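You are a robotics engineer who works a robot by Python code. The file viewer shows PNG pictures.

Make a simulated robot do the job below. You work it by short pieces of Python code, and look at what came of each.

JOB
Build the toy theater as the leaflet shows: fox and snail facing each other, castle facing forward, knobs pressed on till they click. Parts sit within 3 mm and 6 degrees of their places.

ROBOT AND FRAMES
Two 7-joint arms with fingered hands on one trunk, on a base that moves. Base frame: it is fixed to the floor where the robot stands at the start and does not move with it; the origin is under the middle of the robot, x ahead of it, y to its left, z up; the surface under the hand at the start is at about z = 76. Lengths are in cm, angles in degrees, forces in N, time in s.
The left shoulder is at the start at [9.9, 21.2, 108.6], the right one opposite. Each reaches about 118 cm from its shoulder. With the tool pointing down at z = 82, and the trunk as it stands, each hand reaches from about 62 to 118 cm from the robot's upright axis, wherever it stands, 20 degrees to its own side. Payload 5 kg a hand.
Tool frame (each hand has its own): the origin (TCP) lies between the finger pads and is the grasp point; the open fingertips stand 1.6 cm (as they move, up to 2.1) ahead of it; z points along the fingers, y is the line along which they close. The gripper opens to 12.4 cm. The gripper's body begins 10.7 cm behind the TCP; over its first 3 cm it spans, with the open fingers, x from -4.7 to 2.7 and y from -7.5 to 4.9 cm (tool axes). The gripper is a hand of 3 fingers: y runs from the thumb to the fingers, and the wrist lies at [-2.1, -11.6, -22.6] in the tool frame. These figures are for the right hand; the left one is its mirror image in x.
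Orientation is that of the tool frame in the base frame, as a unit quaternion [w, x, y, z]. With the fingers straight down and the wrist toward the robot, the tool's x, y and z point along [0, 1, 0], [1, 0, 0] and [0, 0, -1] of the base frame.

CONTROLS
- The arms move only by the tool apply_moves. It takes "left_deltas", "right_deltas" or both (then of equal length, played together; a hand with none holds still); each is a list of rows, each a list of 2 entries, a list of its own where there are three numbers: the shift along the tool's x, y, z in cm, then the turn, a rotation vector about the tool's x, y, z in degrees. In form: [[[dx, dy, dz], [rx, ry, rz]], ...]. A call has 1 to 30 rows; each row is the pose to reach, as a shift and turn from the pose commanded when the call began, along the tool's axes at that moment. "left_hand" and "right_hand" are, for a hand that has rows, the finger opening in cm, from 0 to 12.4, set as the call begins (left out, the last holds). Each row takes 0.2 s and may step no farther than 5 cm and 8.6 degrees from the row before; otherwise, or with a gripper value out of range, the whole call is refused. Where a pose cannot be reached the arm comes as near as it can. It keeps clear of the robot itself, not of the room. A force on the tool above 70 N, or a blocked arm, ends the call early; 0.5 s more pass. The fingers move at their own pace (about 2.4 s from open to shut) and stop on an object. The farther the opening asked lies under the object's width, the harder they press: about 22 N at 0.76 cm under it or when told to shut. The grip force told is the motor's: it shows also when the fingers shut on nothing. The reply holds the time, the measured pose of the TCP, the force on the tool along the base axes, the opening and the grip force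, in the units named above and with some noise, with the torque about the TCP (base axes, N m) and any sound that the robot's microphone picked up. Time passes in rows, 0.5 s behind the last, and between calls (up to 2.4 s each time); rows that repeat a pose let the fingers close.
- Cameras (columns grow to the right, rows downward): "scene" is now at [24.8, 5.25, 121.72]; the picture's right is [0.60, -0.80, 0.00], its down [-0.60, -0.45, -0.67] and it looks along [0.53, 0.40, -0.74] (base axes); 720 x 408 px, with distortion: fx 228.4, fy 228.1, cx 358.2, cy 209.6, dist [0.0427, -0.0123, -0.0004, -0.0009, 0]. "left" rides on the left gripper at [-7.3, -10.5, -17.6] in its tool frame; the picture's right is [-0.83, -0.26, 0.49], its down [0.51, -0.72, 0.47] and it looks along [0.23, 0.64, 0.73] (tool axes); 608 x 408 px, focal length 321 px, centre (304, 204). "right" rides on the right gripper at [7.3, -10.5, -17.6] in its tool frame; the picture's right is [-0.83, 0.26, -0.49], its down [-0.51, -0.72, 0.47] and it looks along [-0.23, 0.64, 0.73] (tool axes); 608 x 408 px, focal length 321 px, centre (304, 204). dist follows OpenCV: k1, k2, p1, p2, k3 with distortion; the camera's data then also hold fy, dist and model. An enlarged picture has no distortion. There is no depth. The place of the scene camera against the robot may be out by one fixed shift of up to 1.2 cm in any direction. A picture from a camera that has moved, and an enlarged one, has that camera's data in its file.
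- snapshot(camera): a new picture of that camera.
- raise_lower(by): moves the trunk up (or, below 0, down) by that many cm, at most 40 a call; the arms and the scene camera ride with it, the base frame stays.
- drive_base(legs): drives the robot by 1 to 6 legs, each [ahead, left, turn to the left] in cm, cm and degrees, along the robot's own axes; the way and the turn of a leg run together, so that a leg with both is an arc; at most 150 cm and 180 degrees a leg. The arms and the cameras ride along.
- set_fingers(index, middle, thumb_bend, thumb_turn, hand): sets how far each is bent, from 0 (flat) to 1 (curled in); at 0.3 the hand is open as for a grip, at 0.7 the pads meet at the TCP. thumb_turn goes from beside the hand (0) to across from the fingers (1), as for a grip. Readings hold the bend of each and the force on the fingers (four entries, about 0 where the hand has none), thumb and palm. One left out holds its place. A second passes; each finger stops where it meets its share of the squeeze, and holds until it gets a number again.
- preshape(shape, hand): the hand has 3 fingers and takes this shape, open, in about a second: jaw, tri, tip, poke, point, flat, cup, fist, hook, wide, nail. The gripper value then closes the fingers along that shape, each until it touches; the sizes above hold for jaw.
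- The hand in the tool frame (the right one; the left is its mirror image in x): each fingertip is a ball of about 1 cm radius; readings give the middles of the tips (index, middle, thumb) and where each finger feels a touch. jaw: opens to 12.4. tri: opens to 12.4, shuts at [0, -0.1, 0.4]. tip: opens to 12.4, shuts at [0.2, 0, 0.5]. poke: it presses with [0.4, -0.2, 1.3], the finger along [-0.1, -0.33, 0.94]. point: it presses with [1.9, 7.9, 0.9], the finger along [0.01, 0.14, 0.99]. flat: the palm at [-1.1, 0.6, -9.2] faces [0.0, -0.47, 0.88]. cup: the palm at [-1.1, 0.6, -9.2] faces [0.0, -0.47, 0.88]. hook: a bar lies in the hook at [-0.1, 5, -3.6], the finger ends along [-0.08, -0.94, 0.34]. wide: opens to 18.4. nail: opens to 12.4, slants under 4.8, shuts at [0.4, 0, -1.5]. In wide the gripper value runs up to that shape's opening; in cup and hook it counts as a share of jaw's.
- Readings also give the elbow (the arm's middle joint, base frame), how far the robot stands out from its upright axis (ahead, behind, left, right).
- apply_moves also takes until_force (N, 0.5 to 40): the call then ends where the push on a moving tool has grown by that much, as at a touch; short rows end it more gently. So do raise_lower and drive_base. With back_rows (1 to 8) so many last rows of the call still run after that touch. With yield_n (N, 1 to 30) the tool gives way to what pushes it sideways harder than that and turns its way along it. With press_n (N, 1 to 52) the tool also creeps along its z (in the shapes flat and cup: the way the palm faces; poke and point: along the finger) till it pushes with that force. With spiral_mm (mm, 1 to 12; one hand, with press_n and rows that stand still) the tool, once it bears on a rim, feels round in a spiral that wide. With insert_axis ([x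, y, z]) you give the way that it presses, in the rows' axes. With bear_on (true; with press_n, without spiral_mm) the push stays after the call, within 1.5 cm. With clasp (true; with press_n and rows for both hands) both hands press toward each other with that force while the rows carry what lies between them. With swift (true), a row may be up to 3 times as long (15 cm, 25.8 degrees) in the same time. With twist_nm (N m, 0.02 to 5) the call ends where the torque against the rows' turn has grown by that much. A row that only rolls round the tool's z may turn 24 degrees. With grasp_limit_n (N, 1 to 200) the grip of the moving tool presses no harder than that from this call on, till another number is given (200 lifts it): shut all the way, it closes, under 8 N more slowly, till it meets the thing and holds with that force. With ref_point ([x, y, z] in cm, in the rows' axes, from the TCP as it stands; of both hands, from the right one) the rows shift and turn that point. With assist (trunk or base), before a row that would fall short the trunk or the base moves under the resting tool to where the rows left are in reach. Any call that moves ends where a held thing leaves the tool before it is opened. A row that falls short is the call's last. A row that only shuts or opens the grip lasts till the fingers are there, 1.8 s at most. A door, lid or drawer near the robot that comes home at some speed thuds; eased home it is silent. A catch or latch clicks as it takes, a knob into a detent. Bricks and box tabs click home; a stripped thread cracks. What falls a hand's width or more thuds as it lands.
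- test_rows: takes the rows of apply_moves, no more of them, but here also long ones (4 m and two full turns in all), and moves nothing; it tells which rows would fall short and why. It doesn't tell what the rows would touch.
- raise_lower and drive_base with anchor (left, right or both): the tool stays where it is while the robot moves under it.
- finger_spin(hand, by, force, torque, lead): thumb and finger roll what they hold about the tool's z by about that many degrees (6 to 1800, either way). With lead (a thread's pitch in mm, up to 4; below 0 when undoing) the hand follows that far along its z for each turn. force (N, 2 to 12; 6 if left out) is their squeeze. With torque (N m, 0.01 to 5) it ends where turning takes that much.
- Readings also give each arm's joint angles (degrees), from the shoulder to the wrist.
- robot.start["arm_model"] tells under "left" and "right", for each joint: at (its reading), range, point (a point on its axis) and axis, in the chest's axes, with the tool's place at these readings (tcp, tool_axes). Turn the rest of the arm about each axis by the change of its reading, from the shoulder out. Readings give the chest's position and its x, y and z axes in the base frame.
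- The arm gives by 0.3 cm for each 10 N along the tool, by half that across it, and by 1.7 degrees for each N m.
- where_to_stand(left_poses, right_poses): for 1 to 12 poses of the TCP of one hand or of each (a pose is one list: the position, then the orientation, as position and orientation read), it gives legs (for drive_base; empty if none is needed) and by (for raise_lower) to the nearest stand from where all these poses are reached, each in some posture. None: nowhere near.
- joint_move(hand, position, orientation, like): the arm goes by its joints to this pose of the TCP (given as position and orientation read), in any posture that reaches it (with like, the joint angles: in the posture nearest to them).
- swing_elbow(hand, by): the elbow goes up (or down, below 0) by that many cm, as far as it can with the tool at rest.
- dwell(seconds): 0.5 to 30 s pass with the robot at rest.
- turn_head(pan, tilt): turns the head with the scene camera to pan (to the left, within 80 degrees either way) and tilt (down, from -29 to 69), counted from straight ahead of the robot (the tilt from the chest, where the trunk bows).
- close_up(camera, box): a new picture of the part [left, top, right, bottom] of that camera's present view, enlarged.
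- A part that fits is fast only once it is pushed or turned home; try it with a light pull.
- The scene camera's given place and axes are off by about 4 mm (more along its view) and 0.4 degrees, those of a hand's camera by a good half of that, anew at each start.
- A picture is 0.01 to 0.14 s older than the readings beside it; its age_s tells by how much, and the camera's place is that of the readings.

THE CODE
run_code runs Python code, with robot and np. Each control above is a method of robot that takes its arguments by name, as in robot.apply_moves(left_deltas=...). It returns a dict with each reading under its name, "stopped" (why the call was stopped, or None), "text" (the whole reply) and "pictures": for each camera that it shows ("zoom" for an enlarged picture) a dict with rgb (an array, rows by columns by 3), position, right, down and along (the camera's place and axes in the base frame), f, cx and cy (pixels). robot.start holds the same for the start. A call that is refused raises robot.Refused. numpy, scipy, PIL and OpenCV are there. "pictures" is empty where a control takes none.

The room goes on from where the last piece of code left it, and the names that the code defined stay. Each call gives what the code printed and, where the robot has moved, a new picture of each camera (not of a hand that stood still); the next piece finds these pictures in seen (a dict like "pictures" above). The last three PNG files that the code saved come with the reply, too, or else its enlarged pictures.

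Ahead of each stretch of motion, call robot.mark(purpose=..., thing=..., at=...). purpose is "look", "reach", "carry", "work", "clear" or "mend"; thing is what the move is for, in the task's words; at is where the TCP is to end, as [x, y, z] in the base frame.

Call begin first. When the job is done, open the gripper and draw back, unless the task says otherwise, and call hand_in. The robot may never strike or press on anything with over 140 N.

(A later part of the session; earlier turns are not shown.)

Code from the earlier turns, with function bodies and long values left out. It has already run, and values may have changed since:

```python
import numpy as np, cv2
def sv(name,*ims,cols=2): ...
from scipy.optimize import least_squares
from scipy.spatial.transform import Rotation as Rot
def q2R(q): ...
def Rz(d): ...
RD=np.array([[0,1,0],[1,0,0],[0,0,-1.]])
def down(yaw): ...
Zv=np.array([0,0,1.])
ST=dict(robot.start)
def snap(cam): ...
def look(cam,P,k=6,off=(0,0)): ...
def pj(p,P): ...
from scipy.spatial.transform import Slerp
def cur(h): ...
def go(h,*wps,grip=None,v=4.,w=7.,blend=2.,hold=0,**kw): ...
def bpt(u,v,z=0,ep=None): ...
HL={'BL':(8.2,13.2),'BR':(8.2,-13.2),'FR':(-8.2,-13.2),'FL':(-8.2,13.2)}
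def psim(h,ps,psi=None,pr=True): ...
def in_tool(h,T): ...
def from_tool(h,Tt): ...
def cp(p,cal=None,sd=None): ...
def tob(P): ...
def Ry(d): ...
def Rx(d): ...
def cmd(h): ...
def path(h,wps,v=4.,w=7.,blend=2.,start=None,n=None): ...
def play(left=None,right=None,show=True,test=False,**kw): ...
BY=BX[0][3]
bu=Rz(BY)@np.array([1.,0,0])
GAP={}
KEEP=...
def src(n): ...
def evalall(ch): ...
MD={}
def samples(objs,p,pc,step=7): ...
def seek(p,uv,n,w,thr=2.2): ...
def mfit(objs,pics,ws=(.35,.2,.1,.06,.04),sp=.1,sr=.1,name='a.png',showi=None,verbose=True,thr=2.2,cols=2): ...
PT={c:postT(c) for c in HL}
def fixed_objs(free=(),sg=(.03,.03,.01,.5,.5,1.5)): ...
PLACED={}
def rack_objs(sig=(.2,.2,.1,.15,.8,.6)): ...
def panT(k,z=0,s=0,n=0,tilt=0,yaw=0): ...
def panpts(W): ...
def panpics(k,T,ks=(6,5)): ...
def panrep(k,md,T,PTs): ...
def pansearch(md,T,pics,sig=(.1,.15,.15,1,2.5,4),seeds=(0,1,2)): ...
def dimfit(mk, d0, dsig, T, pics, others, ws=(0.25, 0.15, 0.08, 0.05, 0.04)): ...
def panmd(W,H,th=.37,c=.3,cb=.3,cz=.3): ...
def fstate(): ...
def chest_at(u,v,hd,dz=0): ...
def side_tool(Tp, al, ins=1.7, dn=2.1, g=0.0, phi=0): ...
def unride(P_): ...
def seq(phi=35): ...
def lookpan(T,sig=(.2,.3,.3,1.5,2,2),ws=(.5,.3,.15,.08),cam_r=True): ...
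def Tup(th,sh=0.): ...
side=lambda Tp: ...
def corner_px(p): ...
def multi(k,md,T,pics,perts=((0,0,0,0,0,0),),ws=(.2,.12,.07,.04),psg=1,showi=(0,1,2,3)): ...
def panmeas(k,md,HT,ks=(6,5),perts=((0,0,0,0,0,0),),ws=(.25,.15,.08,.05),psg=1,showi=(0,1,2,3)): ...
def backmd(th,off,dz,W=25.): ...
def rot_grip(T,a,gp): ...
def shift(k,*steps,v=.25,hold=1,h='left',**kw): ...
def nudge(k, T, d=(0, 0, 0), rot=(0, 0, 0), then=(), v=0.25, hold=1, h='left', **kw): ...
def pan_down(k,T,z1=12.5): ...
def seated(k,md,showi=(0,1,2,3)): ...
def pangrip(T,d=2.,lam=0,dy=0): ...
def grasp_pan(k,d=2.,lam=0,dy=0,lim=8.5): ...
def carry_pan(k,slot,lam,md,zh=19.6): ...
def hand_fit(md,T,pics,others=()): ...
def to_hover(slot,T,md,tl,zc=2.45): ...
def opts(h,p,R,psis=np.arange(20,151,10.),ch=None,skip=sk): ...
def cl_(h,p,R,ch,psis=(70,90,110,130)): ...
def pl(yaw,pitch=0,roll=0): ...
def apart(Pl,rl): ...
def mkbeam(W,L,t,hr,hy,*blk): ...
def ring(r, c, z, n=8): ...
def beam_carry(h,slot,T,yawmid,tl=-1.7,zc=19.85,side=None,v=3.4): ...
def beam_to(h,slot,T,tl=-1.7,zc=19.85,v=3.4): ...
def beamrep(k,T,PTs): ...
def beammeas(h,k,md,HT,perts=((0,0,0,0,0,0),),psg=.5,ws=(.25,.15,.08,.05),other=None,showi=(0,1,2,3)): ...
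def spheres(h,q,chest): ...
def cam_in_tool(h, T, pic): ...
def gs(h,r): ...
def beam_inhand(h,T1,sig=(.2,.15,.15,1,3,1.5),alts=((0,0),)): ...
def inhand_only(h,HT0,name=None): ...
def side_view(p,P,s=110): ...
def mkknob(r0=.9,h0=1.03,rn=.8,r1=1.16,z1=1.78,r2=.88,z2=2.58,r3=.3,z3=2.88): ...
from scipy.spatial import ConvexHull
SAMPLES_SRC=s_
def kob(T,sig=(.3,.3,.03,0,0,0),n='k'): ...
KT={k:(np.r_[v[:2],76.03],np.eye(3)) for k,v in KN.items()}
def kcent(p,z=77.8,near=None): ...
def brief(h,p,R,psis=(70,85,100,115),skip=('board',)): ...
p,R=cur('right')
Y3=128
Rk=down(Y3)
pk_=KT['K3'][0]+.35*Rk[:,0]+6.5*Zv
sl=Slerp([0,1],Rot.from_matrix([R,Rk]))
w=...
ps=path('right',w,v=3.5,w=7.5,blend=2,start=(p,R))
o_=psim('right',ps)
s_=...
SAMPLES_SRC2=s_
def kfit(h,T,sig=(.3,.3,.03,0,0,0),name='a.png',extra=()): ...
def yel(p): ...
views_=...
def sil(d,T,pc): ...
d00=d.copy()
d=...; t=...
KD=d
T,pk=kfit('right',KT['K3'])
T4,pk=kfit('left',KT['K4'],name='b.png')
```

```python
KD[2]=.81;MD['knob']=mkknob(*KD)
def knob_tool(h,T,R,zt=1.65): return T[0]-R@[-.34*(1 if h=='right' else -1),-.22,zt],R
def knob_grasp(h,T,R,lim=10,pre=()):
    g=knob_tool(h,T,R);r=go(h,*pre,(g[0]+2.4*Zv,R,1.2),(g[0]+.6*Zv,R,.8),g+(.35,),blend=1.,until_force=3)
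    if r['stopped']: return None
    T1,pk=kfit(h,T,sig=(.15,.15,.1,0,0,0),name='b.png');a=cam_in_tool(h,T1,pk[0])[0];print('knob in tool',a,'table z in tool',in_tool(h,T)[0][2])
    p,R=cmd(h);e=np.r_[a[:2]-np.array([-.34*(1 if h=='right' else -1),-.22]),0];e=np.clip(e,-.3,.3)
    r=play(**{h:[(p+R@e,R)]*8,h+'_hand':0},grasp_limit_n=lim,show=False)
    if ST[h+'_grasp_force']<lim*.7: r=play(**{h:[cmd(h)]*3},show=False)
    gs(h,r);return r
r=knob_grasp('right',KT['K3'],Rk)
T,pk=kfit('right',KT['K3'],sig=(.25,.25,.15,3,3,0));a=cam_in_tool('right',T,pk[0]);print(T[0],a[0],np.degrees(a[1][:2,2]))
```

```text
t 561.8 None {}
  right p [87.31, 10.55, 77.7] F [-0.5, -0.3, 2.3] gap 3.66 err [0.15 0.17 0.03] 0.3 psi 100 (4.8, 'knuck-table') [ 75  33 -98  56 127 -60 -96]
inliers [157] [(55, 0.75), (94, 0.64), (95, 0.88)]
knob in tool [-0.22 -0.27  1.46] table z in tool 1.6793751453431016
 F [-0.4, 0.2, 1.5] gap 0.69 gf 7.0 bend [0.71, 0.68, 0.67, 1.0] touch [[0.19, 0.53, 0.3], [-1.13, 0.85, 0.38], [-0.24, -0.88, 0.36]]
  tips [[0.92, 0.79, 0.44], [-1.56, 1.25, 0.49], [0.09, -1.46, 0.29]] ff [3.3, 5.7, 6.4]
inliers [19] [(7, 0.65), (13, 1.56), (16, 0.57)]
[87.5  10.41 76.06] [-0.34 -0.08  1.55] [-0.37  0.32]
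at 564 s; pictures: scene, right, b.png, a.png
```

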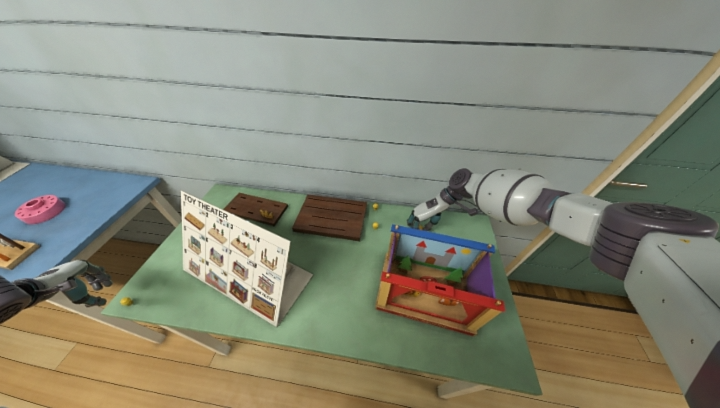

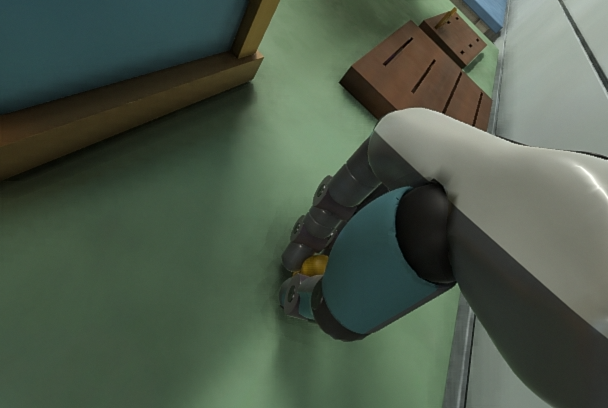

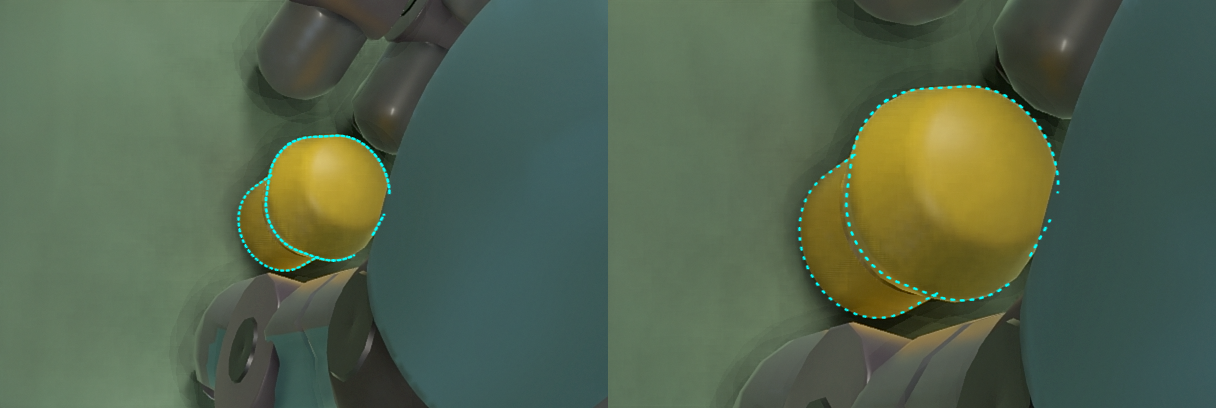

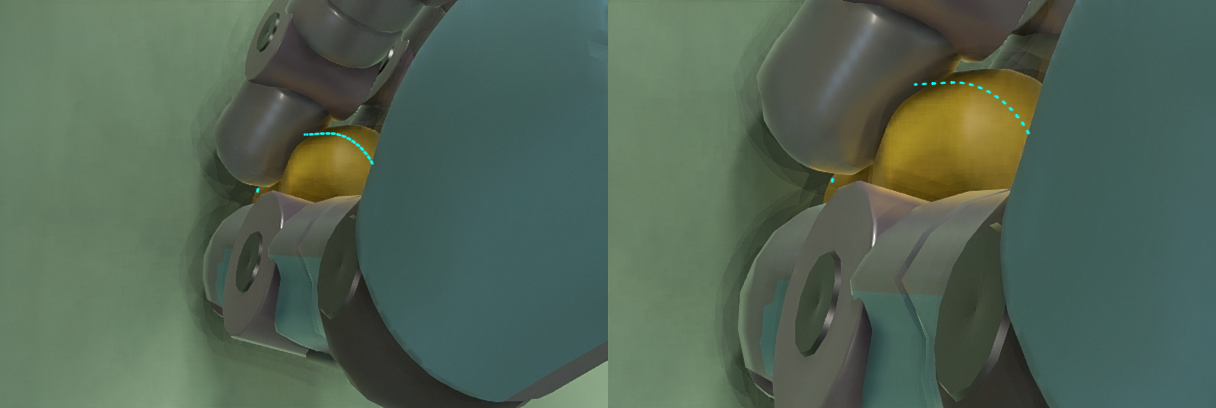

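```python
TOUCH={'left':[],'right':[]}
def tcen(h,r=None,reset=False):
    if reset: TOUCH[h]=[]
    if r is not None and r.get(h+'_touch') and all(x is not None for x in r[h+'_touch']): TOUCH[h].append(np.array(r[h+'_touch']))
    P=np.mean(TOUCH[h][-5:],0);A=2*(P[1:,:2]-P[0,:2]);b=(P[1:,:2]**2).sum(1)-(P[0,:2]**2).sum();c=np.linalg.solve(A,b);print('touch centre',c,'r %.2f'%np.linalg.norm(P[0,:2]-c),'z',P[:,2],len(TOUCH[h]));return c,P[:,2].mean()
def frame_objs(sg=(.03,.03,.01,.4,.4,1.2),bs=(.1,.1,.04,.1,.4,.3),ps_=(.08,.08,.1,.15,.3,.3)):
    o=fixed_objs(free=HL,sg=sg)
    for x in o:
        if x['n'] in('bred','bblue'): x['sig']=bs
        if x['n'] in('back','red','L','R'): x['sig']=ps_
    return o
def frame_store(ob):
    for x in ob:
        if x['n'] in HL: PT[x['n']]=x['T']
        elif x['n'] in PLACED: PLACED[x['n']]=(x['md'],x['T'])
def frame_rep(ob):
    for x in ob:
        if x['n'] in HL: print(x['n'],'peg',tob(x['T'][0]+18.7*x['T'][1][:,2])-np.r_[HL[x['n']],18.7],end=' | ')
        elif x['n'] in PLACED: print('\n',x['n'],tob(x['T'][0]),Rot.from_matrix(Rz(BY-(90 if x['n'] in'LR' else 0)).T@x['T'][1]).as_rotvec(degrees=True),end='')
    print()
ob=frame_objs();mfit(ob,KEEP['afterblue'],ws=(.2,.12,.07,.05),sp=.13,sr=.13,showi=(1,3,4,5),name='b.png');frame_rep(ob);frame_store(ob)
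c,zc=tcen('right',r,True)
HK=(np.r_[c,1.55],RD.T@np.eye(3)*0+cur('right')[1].T)
def peg(c): return PT[c][0]+18.7*PT[c][1][:,2]
def knob_hover(h,c,HK,yw,dz=.6): R=down(yw);return peg(c)+dz*Zv-R@HK[0],R
a=knob_hover('right','BR',HK,196);p,R=cmd('right');sl=Slerp([0,1],Rot.from_matrix([R,a[1]]))
w=[(p+1.5*Zv,R,.8),(p+8*Zv,R,2.5),(np.r_[(p*.8+a[0]*.2)[:2],a[0][2]+1.],sl(.35).as_matrix()),(np.r_[(p*.1+a[0]*.9)[:2],a[0][2]+2.6],sl(.95).as_matrix()),(a[0]+1.2*Zv,a[1],1.5),a+(.8,)]
ps=path('right',w,v=3.3,w=7,blend=2);o_=psim('right',ps);print(len(ps),[x[2][0] for x in o_],play(right=ps,test=True))
```

```text
inliers [119 116 133  26  56   0 293  61 145 201 316 213] [(280, 0.3), (162, 0.22), (109, 0.24), None, (340, 0.21), (314, 0.28), (620, 0.24)]
BL peg [0.07 0.04 0.01] | BR peg [ 0.01 -0.03 -0.  ] | FR peg [-0.05 -0.03  0.  ] | FL peg [-0.    0.04 -0.  ] | 
 back [ 8.29 -0.11 -0.04] [-0.09 -0.46  0.02]
 L [ 0.   13.23  0.01] [-0.    0.06  0.21]
 R [  0.01 -13.27  -0.04] [ 0.01 -0.06 -0.05]
 red [-8.2  -0.02 -0.03] [ 0.06 -0.21  0.16]
 bred [-8.25  0.04 16.94] [ 0.03 -0.6   0.05]
 bblue [ 8.24  0.02 16.88] [ 0.05 -0.52 -0.13]
touch centre [-0.63  0.01] r 0.97 z [0.3  0.38 0.36] 1
unreach 0 min (0.5, 'tip-postBR') psi [100, 100, 100, 100, 100, 100, 100] end q [  94.   57. -103.   96.  114.  -98. -130.] marg 17
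21 [4.9, 5.5, 6.8, 7.0, 7.0, 7.0, 6.8, 6.8, 6.7, 6.8, 7.4, 8.1, 6.5, 5.1, 4.3, 3.1, 2.7, 2.1, 1.3, 0.8, 0.5] every row is in reach
right fingertips at the last pose, as now bent (base frame): [[76.2, -12.2, 99.3], [75.0, -9.9, 99.2], [78.2, -10.8, 99.4]]
at 564 s; pictures: scene, b.png
```

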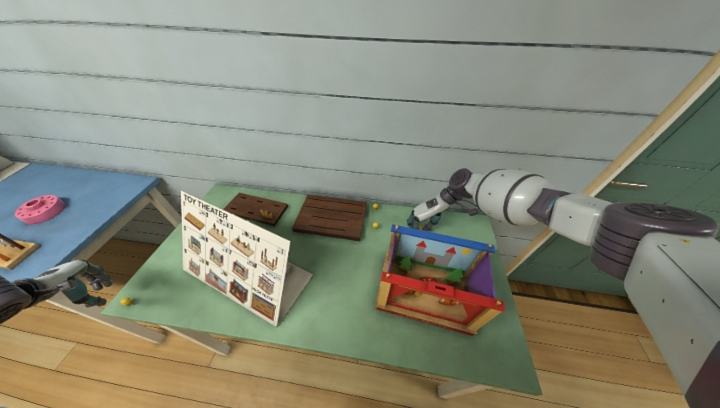

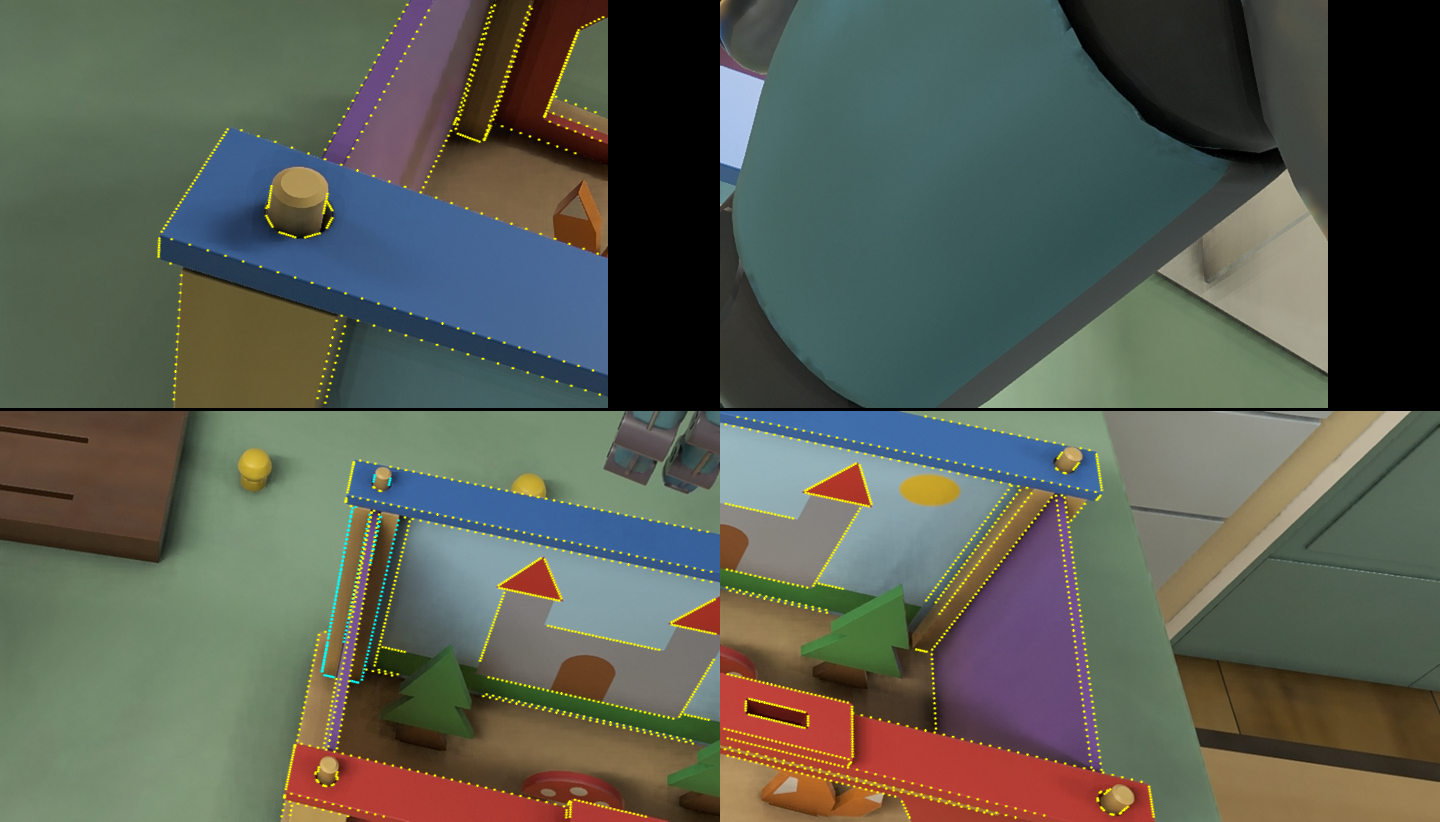

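```python
robot.mark(purpose='carry',thing='knob',at=list(map(float,a[0]-1.6*Zv)))
r=play(right=ps[:4]);gs('right',r);tcen('right',r,True)
if not r['stopped'] and ST['right_grasp_force']>4:
    r=play(right=ps[4:]+[ps[-1]]);gs('right',r);c,zc=tcen('right',r)
    T=from_tool('right',(np.r_[c,1.55],HK[1]))
    sv('a.png',look('right',T[0]+1.2*Zv,6),look('right',T[0],2.5),look('scene',T[0],6))
```

```text
t 565.1 None {}
  right p [87.15, 10.2, 81.69] F [0.3, 0.2, -0.7] gap 0.7 err [-0.01 -0.1  -0.02] 0.1 psi 100 (7.2, 'wrist-wall') [ 78  36 -98  61 126 -60 -92]
 F [0.3, 0.2, -0.7] gap 0.7 gf 8.0 bend [0.71, 0.68, 0.67, 1.0] touch [[0.2, 0.44, 0.39], [-1.15, 0.8, 0.36], [-0.32, -0.81, 0.24]]
  tips [[0.92, 0.79, 0.44], [-1.56, 1.25, 0.49], [-0.09, -1.68, 0.34]] ff [2.3, 5.6, 5.8]
touch centre [-0.63  0.05] r 0.91 z [0.39 0.36 0.24] 1
t 568.7 None {}
  right p [76.64, -10.98, 99.64] F [-0.3, 0.0, -0.4] gap 0.79 err [-0.13  0.09 -0.16] 0.4 psi 99 (0.3, 'tip-postBR') [  93   57 -102   96  114  -98 -130]
 F [-0.3, 0.0, -0.4] gap 0.79 gf 9.5 bend [0.71, 0.68, 0.66, 1.0] touch [[0.21, 0.46, 0.4], [-1.21, 0.76, 0.4], [-0.24, -0.78, 0.27]]
  tips [[0.78, 0.69, 0.38], [-1.6, 1.13, 0.52], [-0.03, -1.5, 0.33]] ff [2.0, 7.5, 7.7]
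touch centre [-0.62  0.05] r 0.92 z [0.4  0.38 0.26] 2
at 569 s; pictures: scene, right, a.png
```

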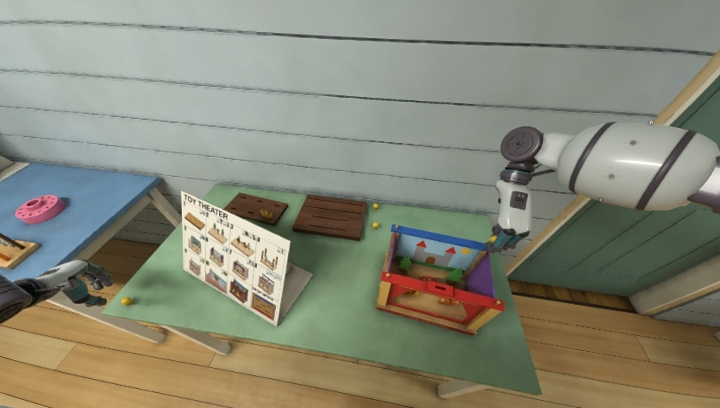

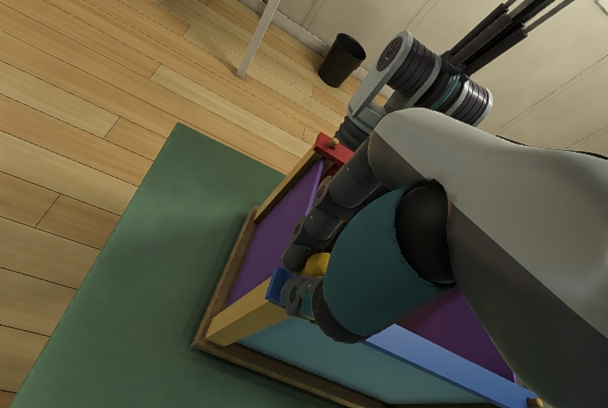

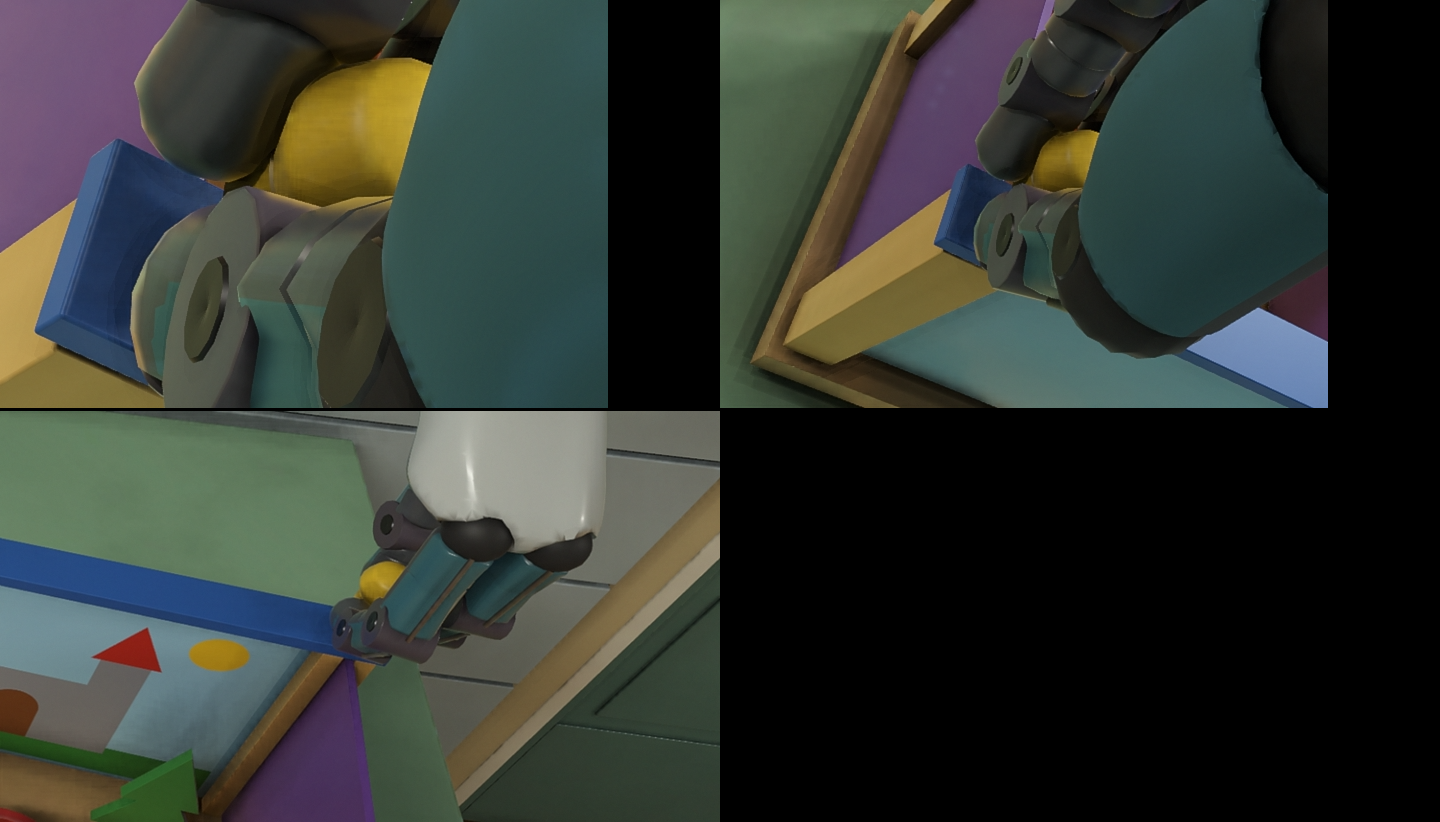

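```python
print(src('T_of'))
ZO=1.2
def shifted(md,zo):
    f=md['dyn'];o=np.array([0,0,zo]);return dict(segs=md['segs'],occ=[(N,D-N@o) for N,D in md['occ']],dyn=lambda cl,ppc:f(cl+o,ppc)-o,zo=zo)
MD['knobc']=shifted(MD['knob'],ZO)
s_=SAMPLES_SRC2.replace("np.where(Pl[:,2:]>1.04,1.9,.5)","(np.where(Pl[:,2:]+md.get('zo',0)>1.02,1.9,.5)-md.get('zo',0))");SAMPLES_SRC3=s_;exec(s_)
def tool_by_cam(h,pic):
    a=cp(pic);b=cp({k:v for k,v in pic.items() if k!='dc'});Q=np.c_[a['right'],a['down'],a['along']]@np.c_[b['right'],b['down'],b['along']].T
    p=np.array(pic['st'][h+'_position']);R=q2R(pic['st'][h+'_orientation']);return a['position']+Q@(p-b['position']),Q@R
def kmeas(h,c,HK,tc,other=None,st=6,alts=((0,0),(8,0),(-8,0),(0,8),(0,-8)),showi=(0,1,4,5)):
    # HK: knob (origin ZO above its mouth) in the tool frame ; tc: touch centre
    P=peg(c);T=from_tool(h,HK)
    pics=[look(h,T[0],6),look(h,P,2.5),snap(h),look('scene',bpt(0,0,12),3.5),look('scene',T[0],6)]+([look(other,T[0],6),look(other,P,2.5)] if other else [look(h,T[0],3.5)])
    ob=fixed_objs();mfit(ob,pics,ws=(.25,.15,.08,.05),sp=.15,sr=.15,name=None,verbose=False);tp,tR=tool_by_cam(h,pics[2]);best=None
    for a,b in alts:
        ob=[dict(n='k',md=MD['knobc'],T=(tp+tR@np.r_[tc,HK[0][2]],tR@Rx(a)@Ry(b)@HK[1]),sig=(.05,.05,.12,st,st,0))]+fixed_objs()
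        n=mfit(ob,pics,ws=(.25,.15,.08,.05),sp=0,sr=0,name=None,verbose=False)[0];print(n,end=' ')
        if best is None or n>best[0]: best=(n,ob)
    ob=best[1];ob[0]['sig']=(.02,.02,.04,1.5,1.5,0);mfit(ob,pics,ws=(.05,),sp=0,sr=0,showi=showi);T=ob[0]['T'];HK2=((T[0]-tp)@tR,tR.T@T[1]);m=T[0]-ZO*T[1][:,2];e=(m-P)@Rz(BY)
    print('knob in tool',HK2[0],'lean in tool',np.degrees(HK2[1][:2,2]),'| lean u,v',np.degrees((T[1][:,2]@Rz(BY))[:2]),'| mouth-peg u,v,z',np.round(e,3).tolist(),'| tool cam-reading',tp-cur(h)[0]);return T,HK2,e,pics
HK=(np.r_[c,1.55-ZO],down(196).T)
T,HK2,e,pics=kmeas('right','BR',HK,c)
```

```text
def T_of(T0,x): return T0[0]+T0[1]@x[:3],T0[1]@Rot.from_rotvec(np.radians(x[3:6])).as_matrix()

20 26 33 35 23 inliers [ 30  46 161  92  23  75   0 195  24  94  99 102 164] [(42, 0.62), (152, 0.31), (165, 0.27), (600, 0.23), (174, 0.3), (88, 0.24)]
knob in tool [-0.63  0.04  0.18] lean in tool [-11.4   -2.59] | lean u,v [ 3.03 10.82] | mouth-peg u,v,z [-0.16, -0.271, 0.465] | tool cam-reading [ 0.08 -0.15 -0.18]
at 569 s; pictures: a.png
```

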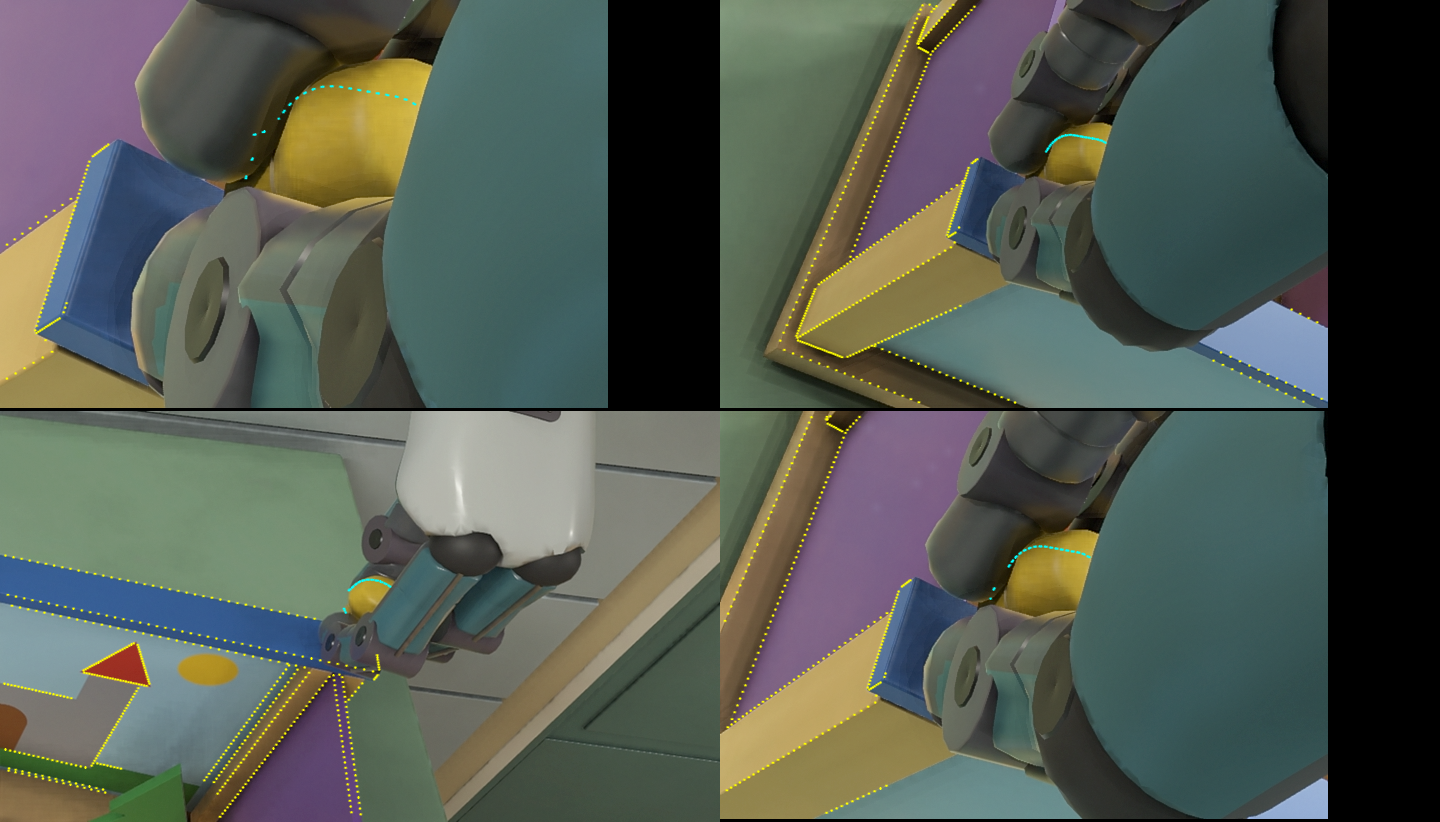

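```python
def kfit2(h,c,pics,HK,tc,starts,st=6,sz=.2,showi=(0,1,4,5),sxy=.05):
    P=peg(c);tp,tR=tool_by_cam(h,pics[2]);res=[]
    for dz,a,b in starts:
        ob=[dict(n='k',md=MD['knobc'],T=(tp+tR@np.r_[tc,HK[0][2]+dz],tR@Rx(a)@Ry(b)@HK[1]),sig=(sxy,sxy,sz,st,st,0))]+[o for o in fixed_objs() if o['n'] in('bred','bblue',c)][:0]
        n=mfit(ob,pics,ws=(.25,.15,.08,.05),sp=0,sr=0,name=None,verbose=False)[0];T=ob[0]['T'];res.append((n,ob,(T[0]-tp)@tR,np.degrees((tR.T@T[1])[:2,2])))
    res.sort(key=lambda x:-x[0])
    for x in res[:5]: print('  ',x[0],x[2],x[3])
    ob=res[0][1];ob[0]['sig']=(.02,.02,.04,1.5,1.5,0);mfit(ob,pics,ws=(.05,),sp=0,sr=0,showi=showi);T=ob[0]['T'];HK2=((T[0]-tp)@tR,tR.T@T[1]);m=T[0]-ZO*T[1][:,2];e=(m-P)@Rz(BY)
    print('knob in tool',HK2[0],'mouth in tool',(m-tp)@tR,'| lean u,v',np.degrees((T[1][:,2]@Rz(BY))[:2]),'| mouth-peg u,v,z',np.round(e,3).tolist());return T,HK2,e
T,HK2,e=kfit2('right','BR',pics,HK,c,[(dz,a,b) for dz in (-.2,-.4,-.6) for a,b in ((0,0),(10,0),(-10,0),(0,10),(0,-10))])
```

```text
99 [-0.68  0.05 -0.36] [-5.13  8.7 ]
   99 [-0.67  0.07 -0.36] [-5.34  7.06]
   97 [-0.7   0.01 -0.37] [-3.45 11.9 ]
   96 [-0.68  0.06 -0.36] [-5.01  8.3 ]
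   96 [-0.68  0.06 -0.36] [-5.05  8.3 ]
inliers [98] [(29, 0.88), (27, 0.53), (12, 0.87), (12, 0.44), (21, 0.34), (28, 0.49)]
knob in tool [-0.68  0.05 -0.36] mouth in tool [-0.57 -0.13  0.82] | lean u,v [-8.45  5.15] | mouth-peg u,v,z [0.072, -0.108, 1.004]
at 569 s; pictures: a.png
```

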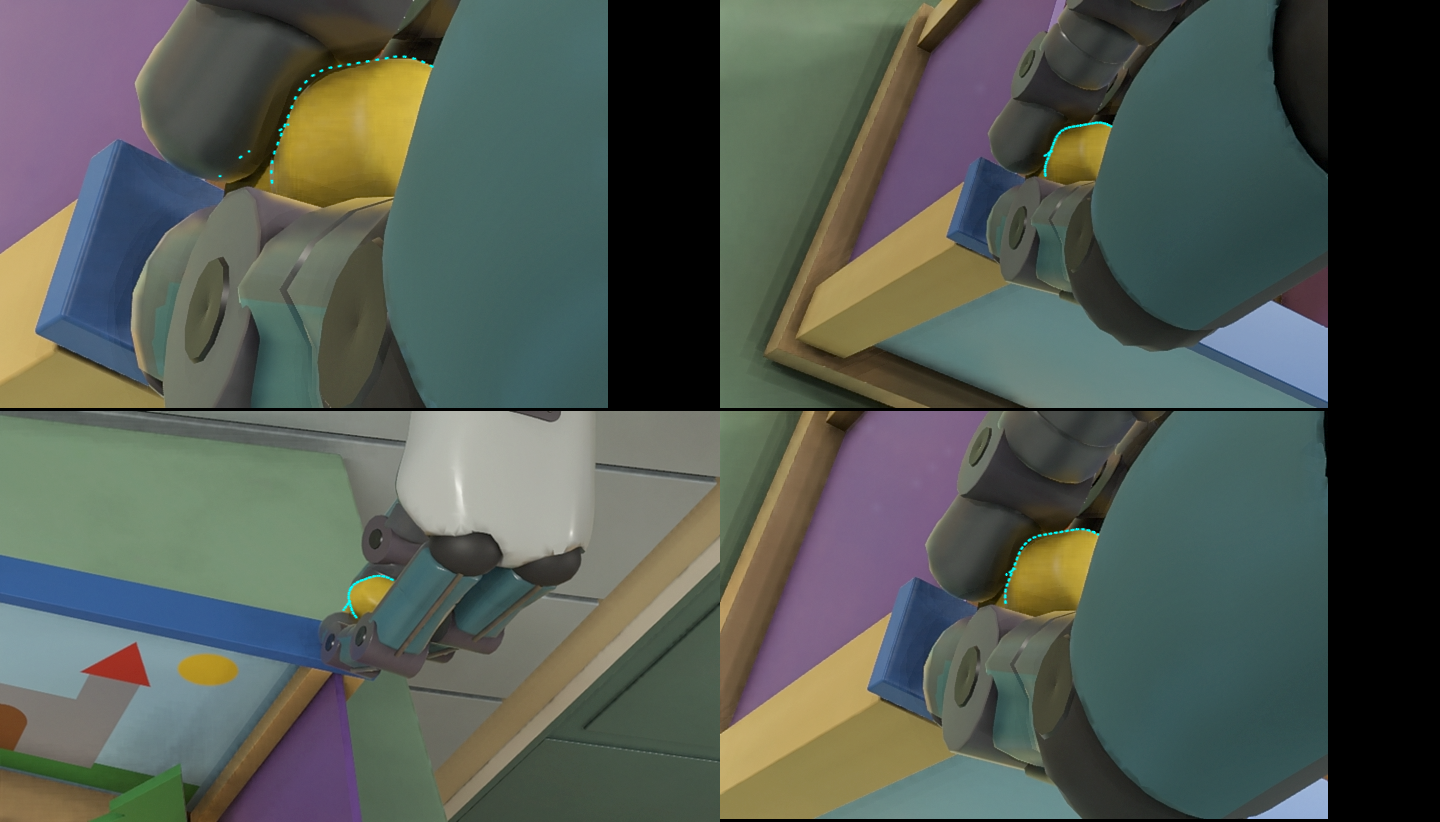

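```python
def kfit3(h,c,pics,tc,zc,zm,lean0=(0,0),st=7,sz=.15,showi=(0,1,4,5),sxy=.04,wide=True):
    # tc,zc: touch centre in the tool frame ; zm: guess of the mouth's z there
    P=peg(c);tp,tR=tool_by_cam(h,pics[2]);res=[]
    for dz,a,b in ([(dz,a,b) for dz in (-.2,0,.2) for a,b in ((0,0),(7,0),(-7,0),(0,7),(0,-7))] if wide else [(0,0,0),(.1,0,0),(-.1,0,0),(0,4,0),(0,-4,0),(0,0,4),(0,0,-4)]):
        zo=zm+dz-zc;mdl=shifted(MD['knob'],zo);u=np.array([np.tan(np.radians(lean0[0]+a)),np.tan(np.radians(lean0[1]+b)),-1]);u/=np.linalg.norm(u);x=np.cross([0,1,0],u);x/=np.linalg.norm(x)
        ob=[dict(n='k',md=mdl,T=(tp+tR@np.r_[tc,zc],tR@np.c_[x,np.cross(u,x),u]),sig=(sxy,sxy,sz,st,st,0))]
        n=mfit(ob,pics,ws=(.2,.12,.07,.05),sp=0,sr=0,name=None,verbose=False)[0];T=ob[0]['T'];m=T[0]-zo*T[1][:,2];res.append((n,ob,(m-tp)@tR,np.degrees((tR.T@T[1])[:2,2]),m,(T[0]-tp)@tR))
    res.sort(key=lambda x:-x[0])
    for x in res[:4]: print('  ',x[0],'mouth',x[2],'lean',x[3],'ref',x[5])
    _,ob,mt,ln,m,_=res[0];ob[0]['sig']=(.002,.002,.002,.1,.1,0);mfit(ob,pics,ws=(.05,),sp=0,sr=0,showi=showi,verbose=False);T=(m,ob[0]['T'][1]);e=(m-P)@Rz(BY)
    print('lean u,v',np.degrees((T[1][:,2]@Rz(BY))[:2]),'| mouth-peg u,v,z',np.round(e,3).tolist(),'| tool cam-reading',tp-cur(h)[0]);return T,mt,ln,e
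T,mt,ln,e=kfit3('right','BR',pics,c,.35,.85,(-4,5))
```

```text
108 mouth [-0.61 -0.    0.83] lean [-4.06  4.91] ref [-0.63  0.02  0.53]
   108 mouth [-0.63 -0.01  0.83] lean [-3.37  5.15] ref [-0.65  0.02  0.53]
   106 mouth [-0.63  0.01  0.83] lean [-3.47  4.47] ref [-0.65  0.04  0.53]
   105 mouth [-0.61 -0.    0.83] lean [-4.    4.98] ref [-0.64  0.04  0.33]
lean u,v [-4.81  3.83] | mouth-peg u,v,z [-0.053, -0.061, 0.998] | tool cam-reading [ 0.08 -0.15 -0.18]
at 569 s; pictures: a.png
```

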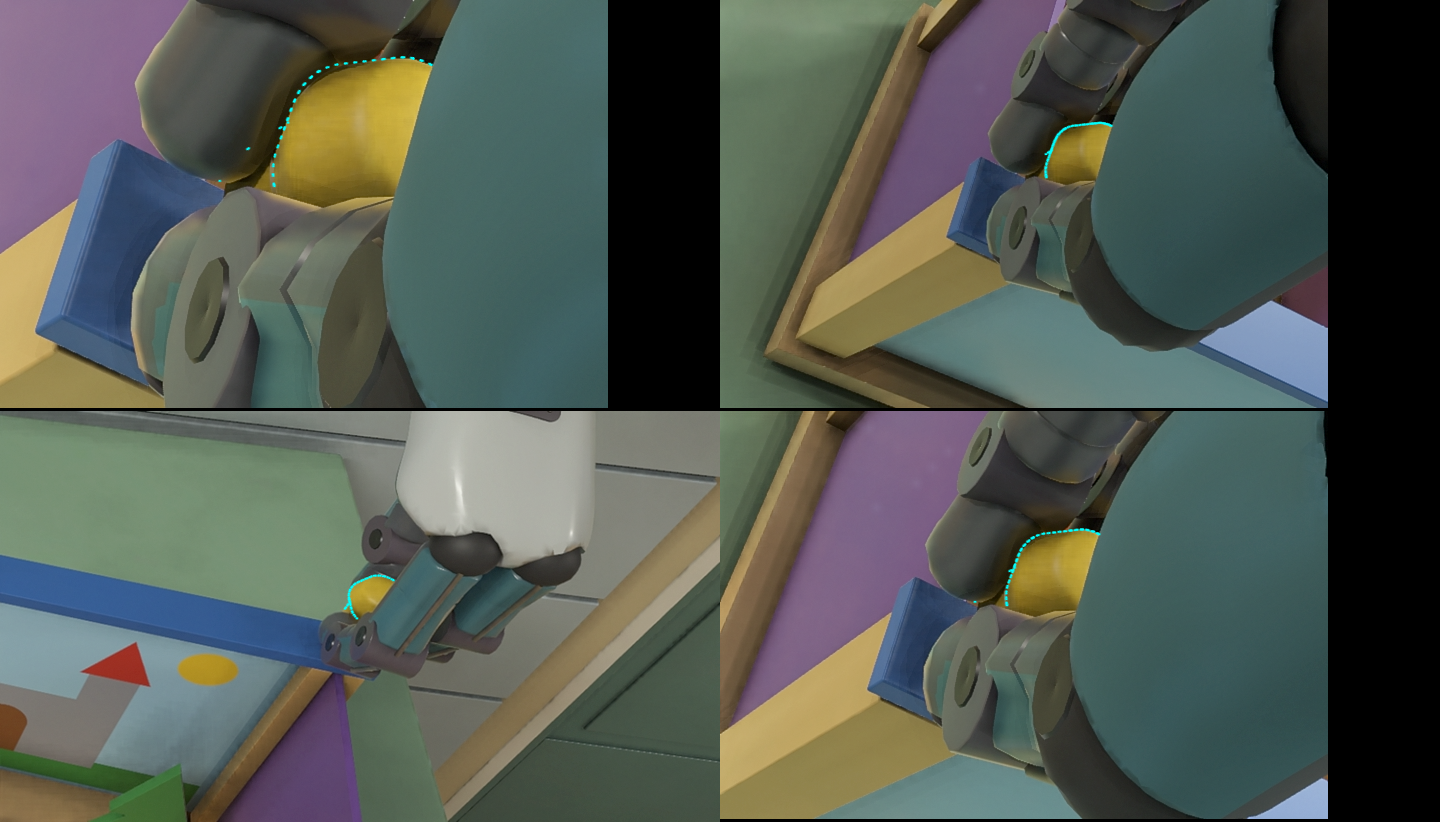

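```python
def kmove(h,T,e,dz,fix=1.,v=.25,**kw):
    # turn about the mouth so that the knob stands upright, put the mouth dz above the peg's tip
    u=T[1][:,2];ax=np.cross(u,Zv);Q=Rot.from_rotvec(ax/max(np.linalg.norm(ax),1e-9)*np.arcsin(np.linalg.norm(ax))*fix).as_matrix();p,R=cmd(h)
    p1=T[0]+Q@(p-T[0])-Rz(BY)@np.r_[e[:2],0];return go(h,(p1+.5*(dz-e[2])*Zv,Q@R,v),(p1+(dz-e[2])*Zv,Q@R,v),blend=1.,w=2.,hold=1,**kw)
def kpics(h,c,mt,other=None):
    P=peg(c);p,R=cur(h);K=p+R@(mt-[0,0,1.2])
    pics=[look(h,K,6),look(h,P,2.5),snap(h),look('scene',bpt(0,0,12),3.5),look('scene',K,6)]+([look(other,K,6),look(other,P,2.5)] if other else [look(h,K,3.5)])
    mfit(fixed_objs(),pics,ws=(.25,.15,.08,.05),sp=.15,sr=.15,name=None,verbose=False);return pics
ln=np.array([-3.7,4.9]);r=kmove('right',T,e,.25);gs('right',r);c,zc=tcen('right',r)
pics=kpics('right','BR',mt);T,mt,ln,e=kfit3('right','BR',pics,c,zc,mt[2],ln,wide=False)
```

```text
t 570.3 None {}
  right p [76.75, -11.03, 98.88] F [0.0, 0.9, -0.2] gap 0.79 err [-0.12 -0.02 -0.07] 0.1 psi 100 (-0.4, 'tip-postBR') [  90   56 -101   92  118 -100 -135]
 F [0.0, 0.9, -0.2] gap 0.79 gf 9.5 bend [0.71, 0.68, 0.66, 1.0] touch [[0.24, 0.51, 0.4], [-1.23, 0.79, 0.39], [-0.32, -0.75, 0.24]]
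  tips [[0.78, 0.69, 0.38], [-1.6, 1.13, 0.52], [-0.03, -1.5, 0.33]] ff [2.0, 7.6, 7.7]
touch centre [-0.61  0.08] r 0.92 z [0.4  0.38 0.25] 3
   103 mouth [-0.61  0.02  0.82] lean [-4.06  4.32] ref [-0.63  0.04  0.44]
   102 mouth [-0.59  0.02  0.83] lean [-4.59  4.24] ref [-0.63  0.06  0.35]
   100 mouth [-0.61  0.03  0.83] lean [-4.02  3.97] ref [-0.65  0.07  0.25]
   99 mouth [-0.61  0.02  0.82] lean [-3.9   4.11] ref [-0.64  0.06  0.34]
lean u,v [0.67 0.02] | mouth-peg u,v,z [0.064, 0.007, 0.253] | tool cam-reading [ 0.16 -0.02 -0.21]
at 570 s; pictures: scene, right, a.png
```

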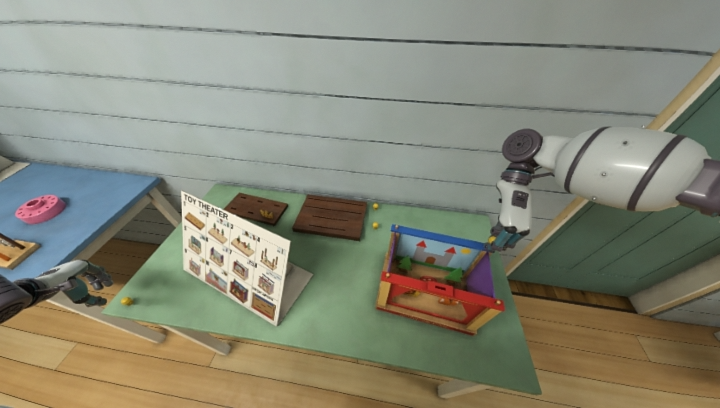

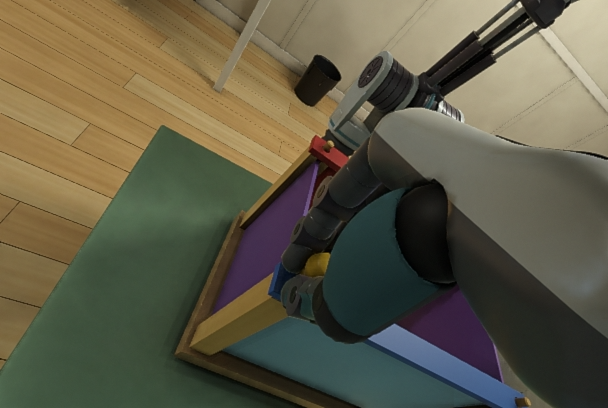

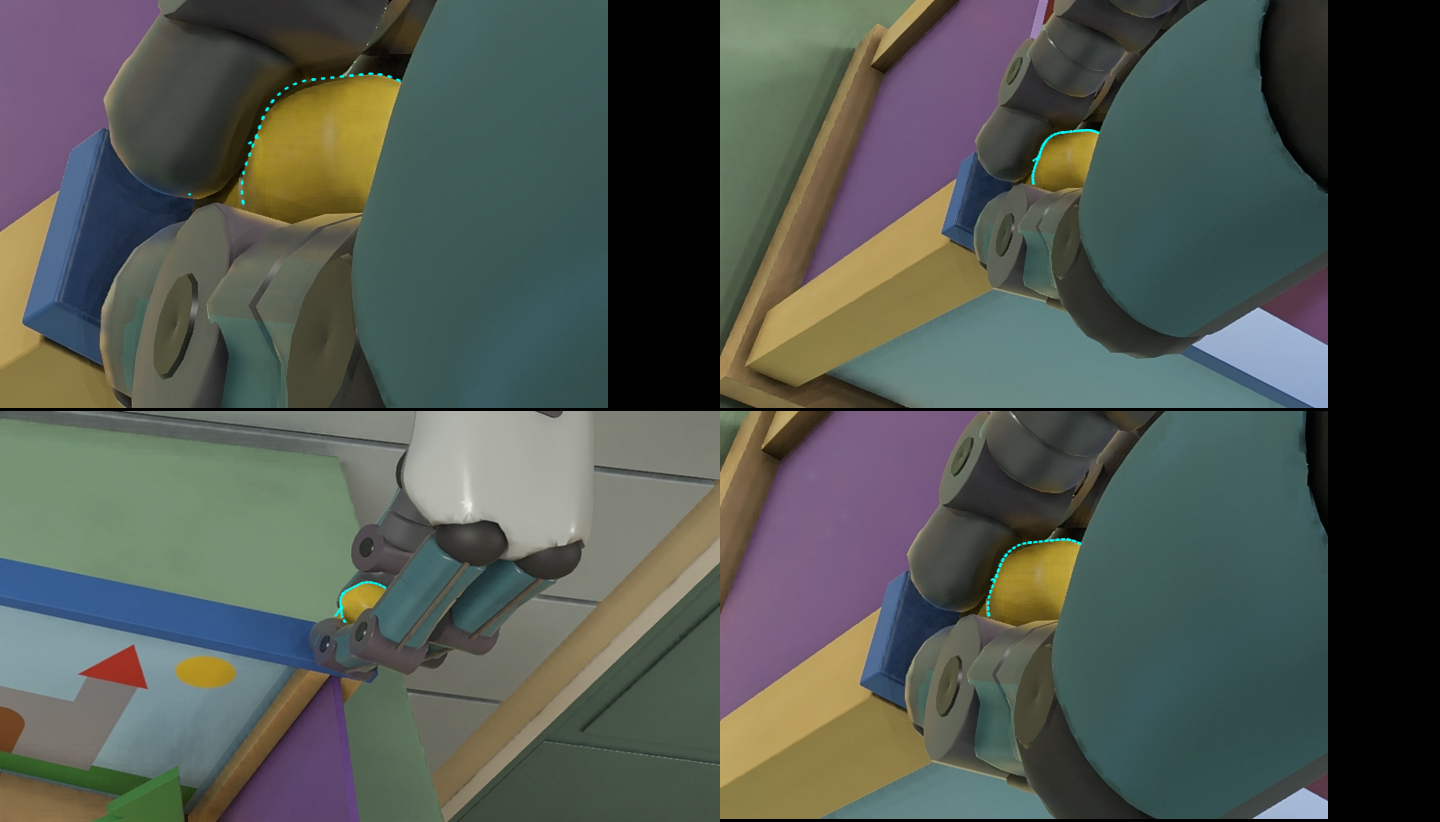

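```python
def kdown(h,e,depth,F=2.5,v=.12):
    p,R=cmd(h);p1=p-Rz(BY)@np.r_[e[:2],0];r=go(h,(p1-.05*Zv,R,v),(p1-(e[2]+depth)*Zv,R,v),blend=.5,until_force=F);gs(h,r)
    if 'sound' in r['text'].lower() or 'click' in r['text'].lower(): print([l for l in r['text'].split('\n') if 'sound' in l.lower() or 'click' in l.lower() or 'heard' in l.lower()])
    return r
r=kdown('right',e,.9)
pics=kpics('right','BR',mt);T,mt,ln,e=kfit3('right','BR',pics,c,zc,mt[2],ln,wide=False)
```

```text
t 572.7 stopped in row 9 (right hand): the force on the tool changed by as much as was asked; the commanded pose now lies on the row's line, as far along as the tool got {}
  right p [76.85, -10.97, 98.22] F [-0.4, -0.4, 1.2] gap 0.6 err [0.08 0.07 0.45] 0.1 psi 100 (-1.0, 'tip-postBR') [  90   56 -101   92  118 -100 -135]
 F [-0.4, -0.4, 1.2] gap 0.6 gf 10.3 bend [0.71, 0.68, 0.67, 1.0] touch [[0.49, 0.58, 0.81], [-1.24, 0.69, 0.44], [-0.32, -0.87, 0.27]]
  tips [[0.78, 0.69, 0.38], [-1.6, 1.13, 0.52], [-0.15, -1.51, 0.27]] ff [3.1, 7.4, 7.4]
   105 mouth [-0.61  0.02  0.85] lean [-3.4   3.14] ref [-0.64  0.04  0.37]
   104 mouth [-0.6   0.01  0.85] lean [-3.62  3.35] ref [-0.63  0.03  0.47]
   103 mouth [-0.6   0.01  0.85] lean [-3.68  3.43] ref [-0.63  0.04  0.37]
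   103 mouth [-0.6   0.01  0.85] lean [-3.55  3.3 ] ref [-0.63  0.04  0.37]
lean u,v [ 1.91 -0.57] | mouth-peg u,v,z [0.006, -0.037, -0.408] | tool cam-reading [ 0.02 -0.14 -0.18]
at 573 s; pictures: scene, right, a.png
```

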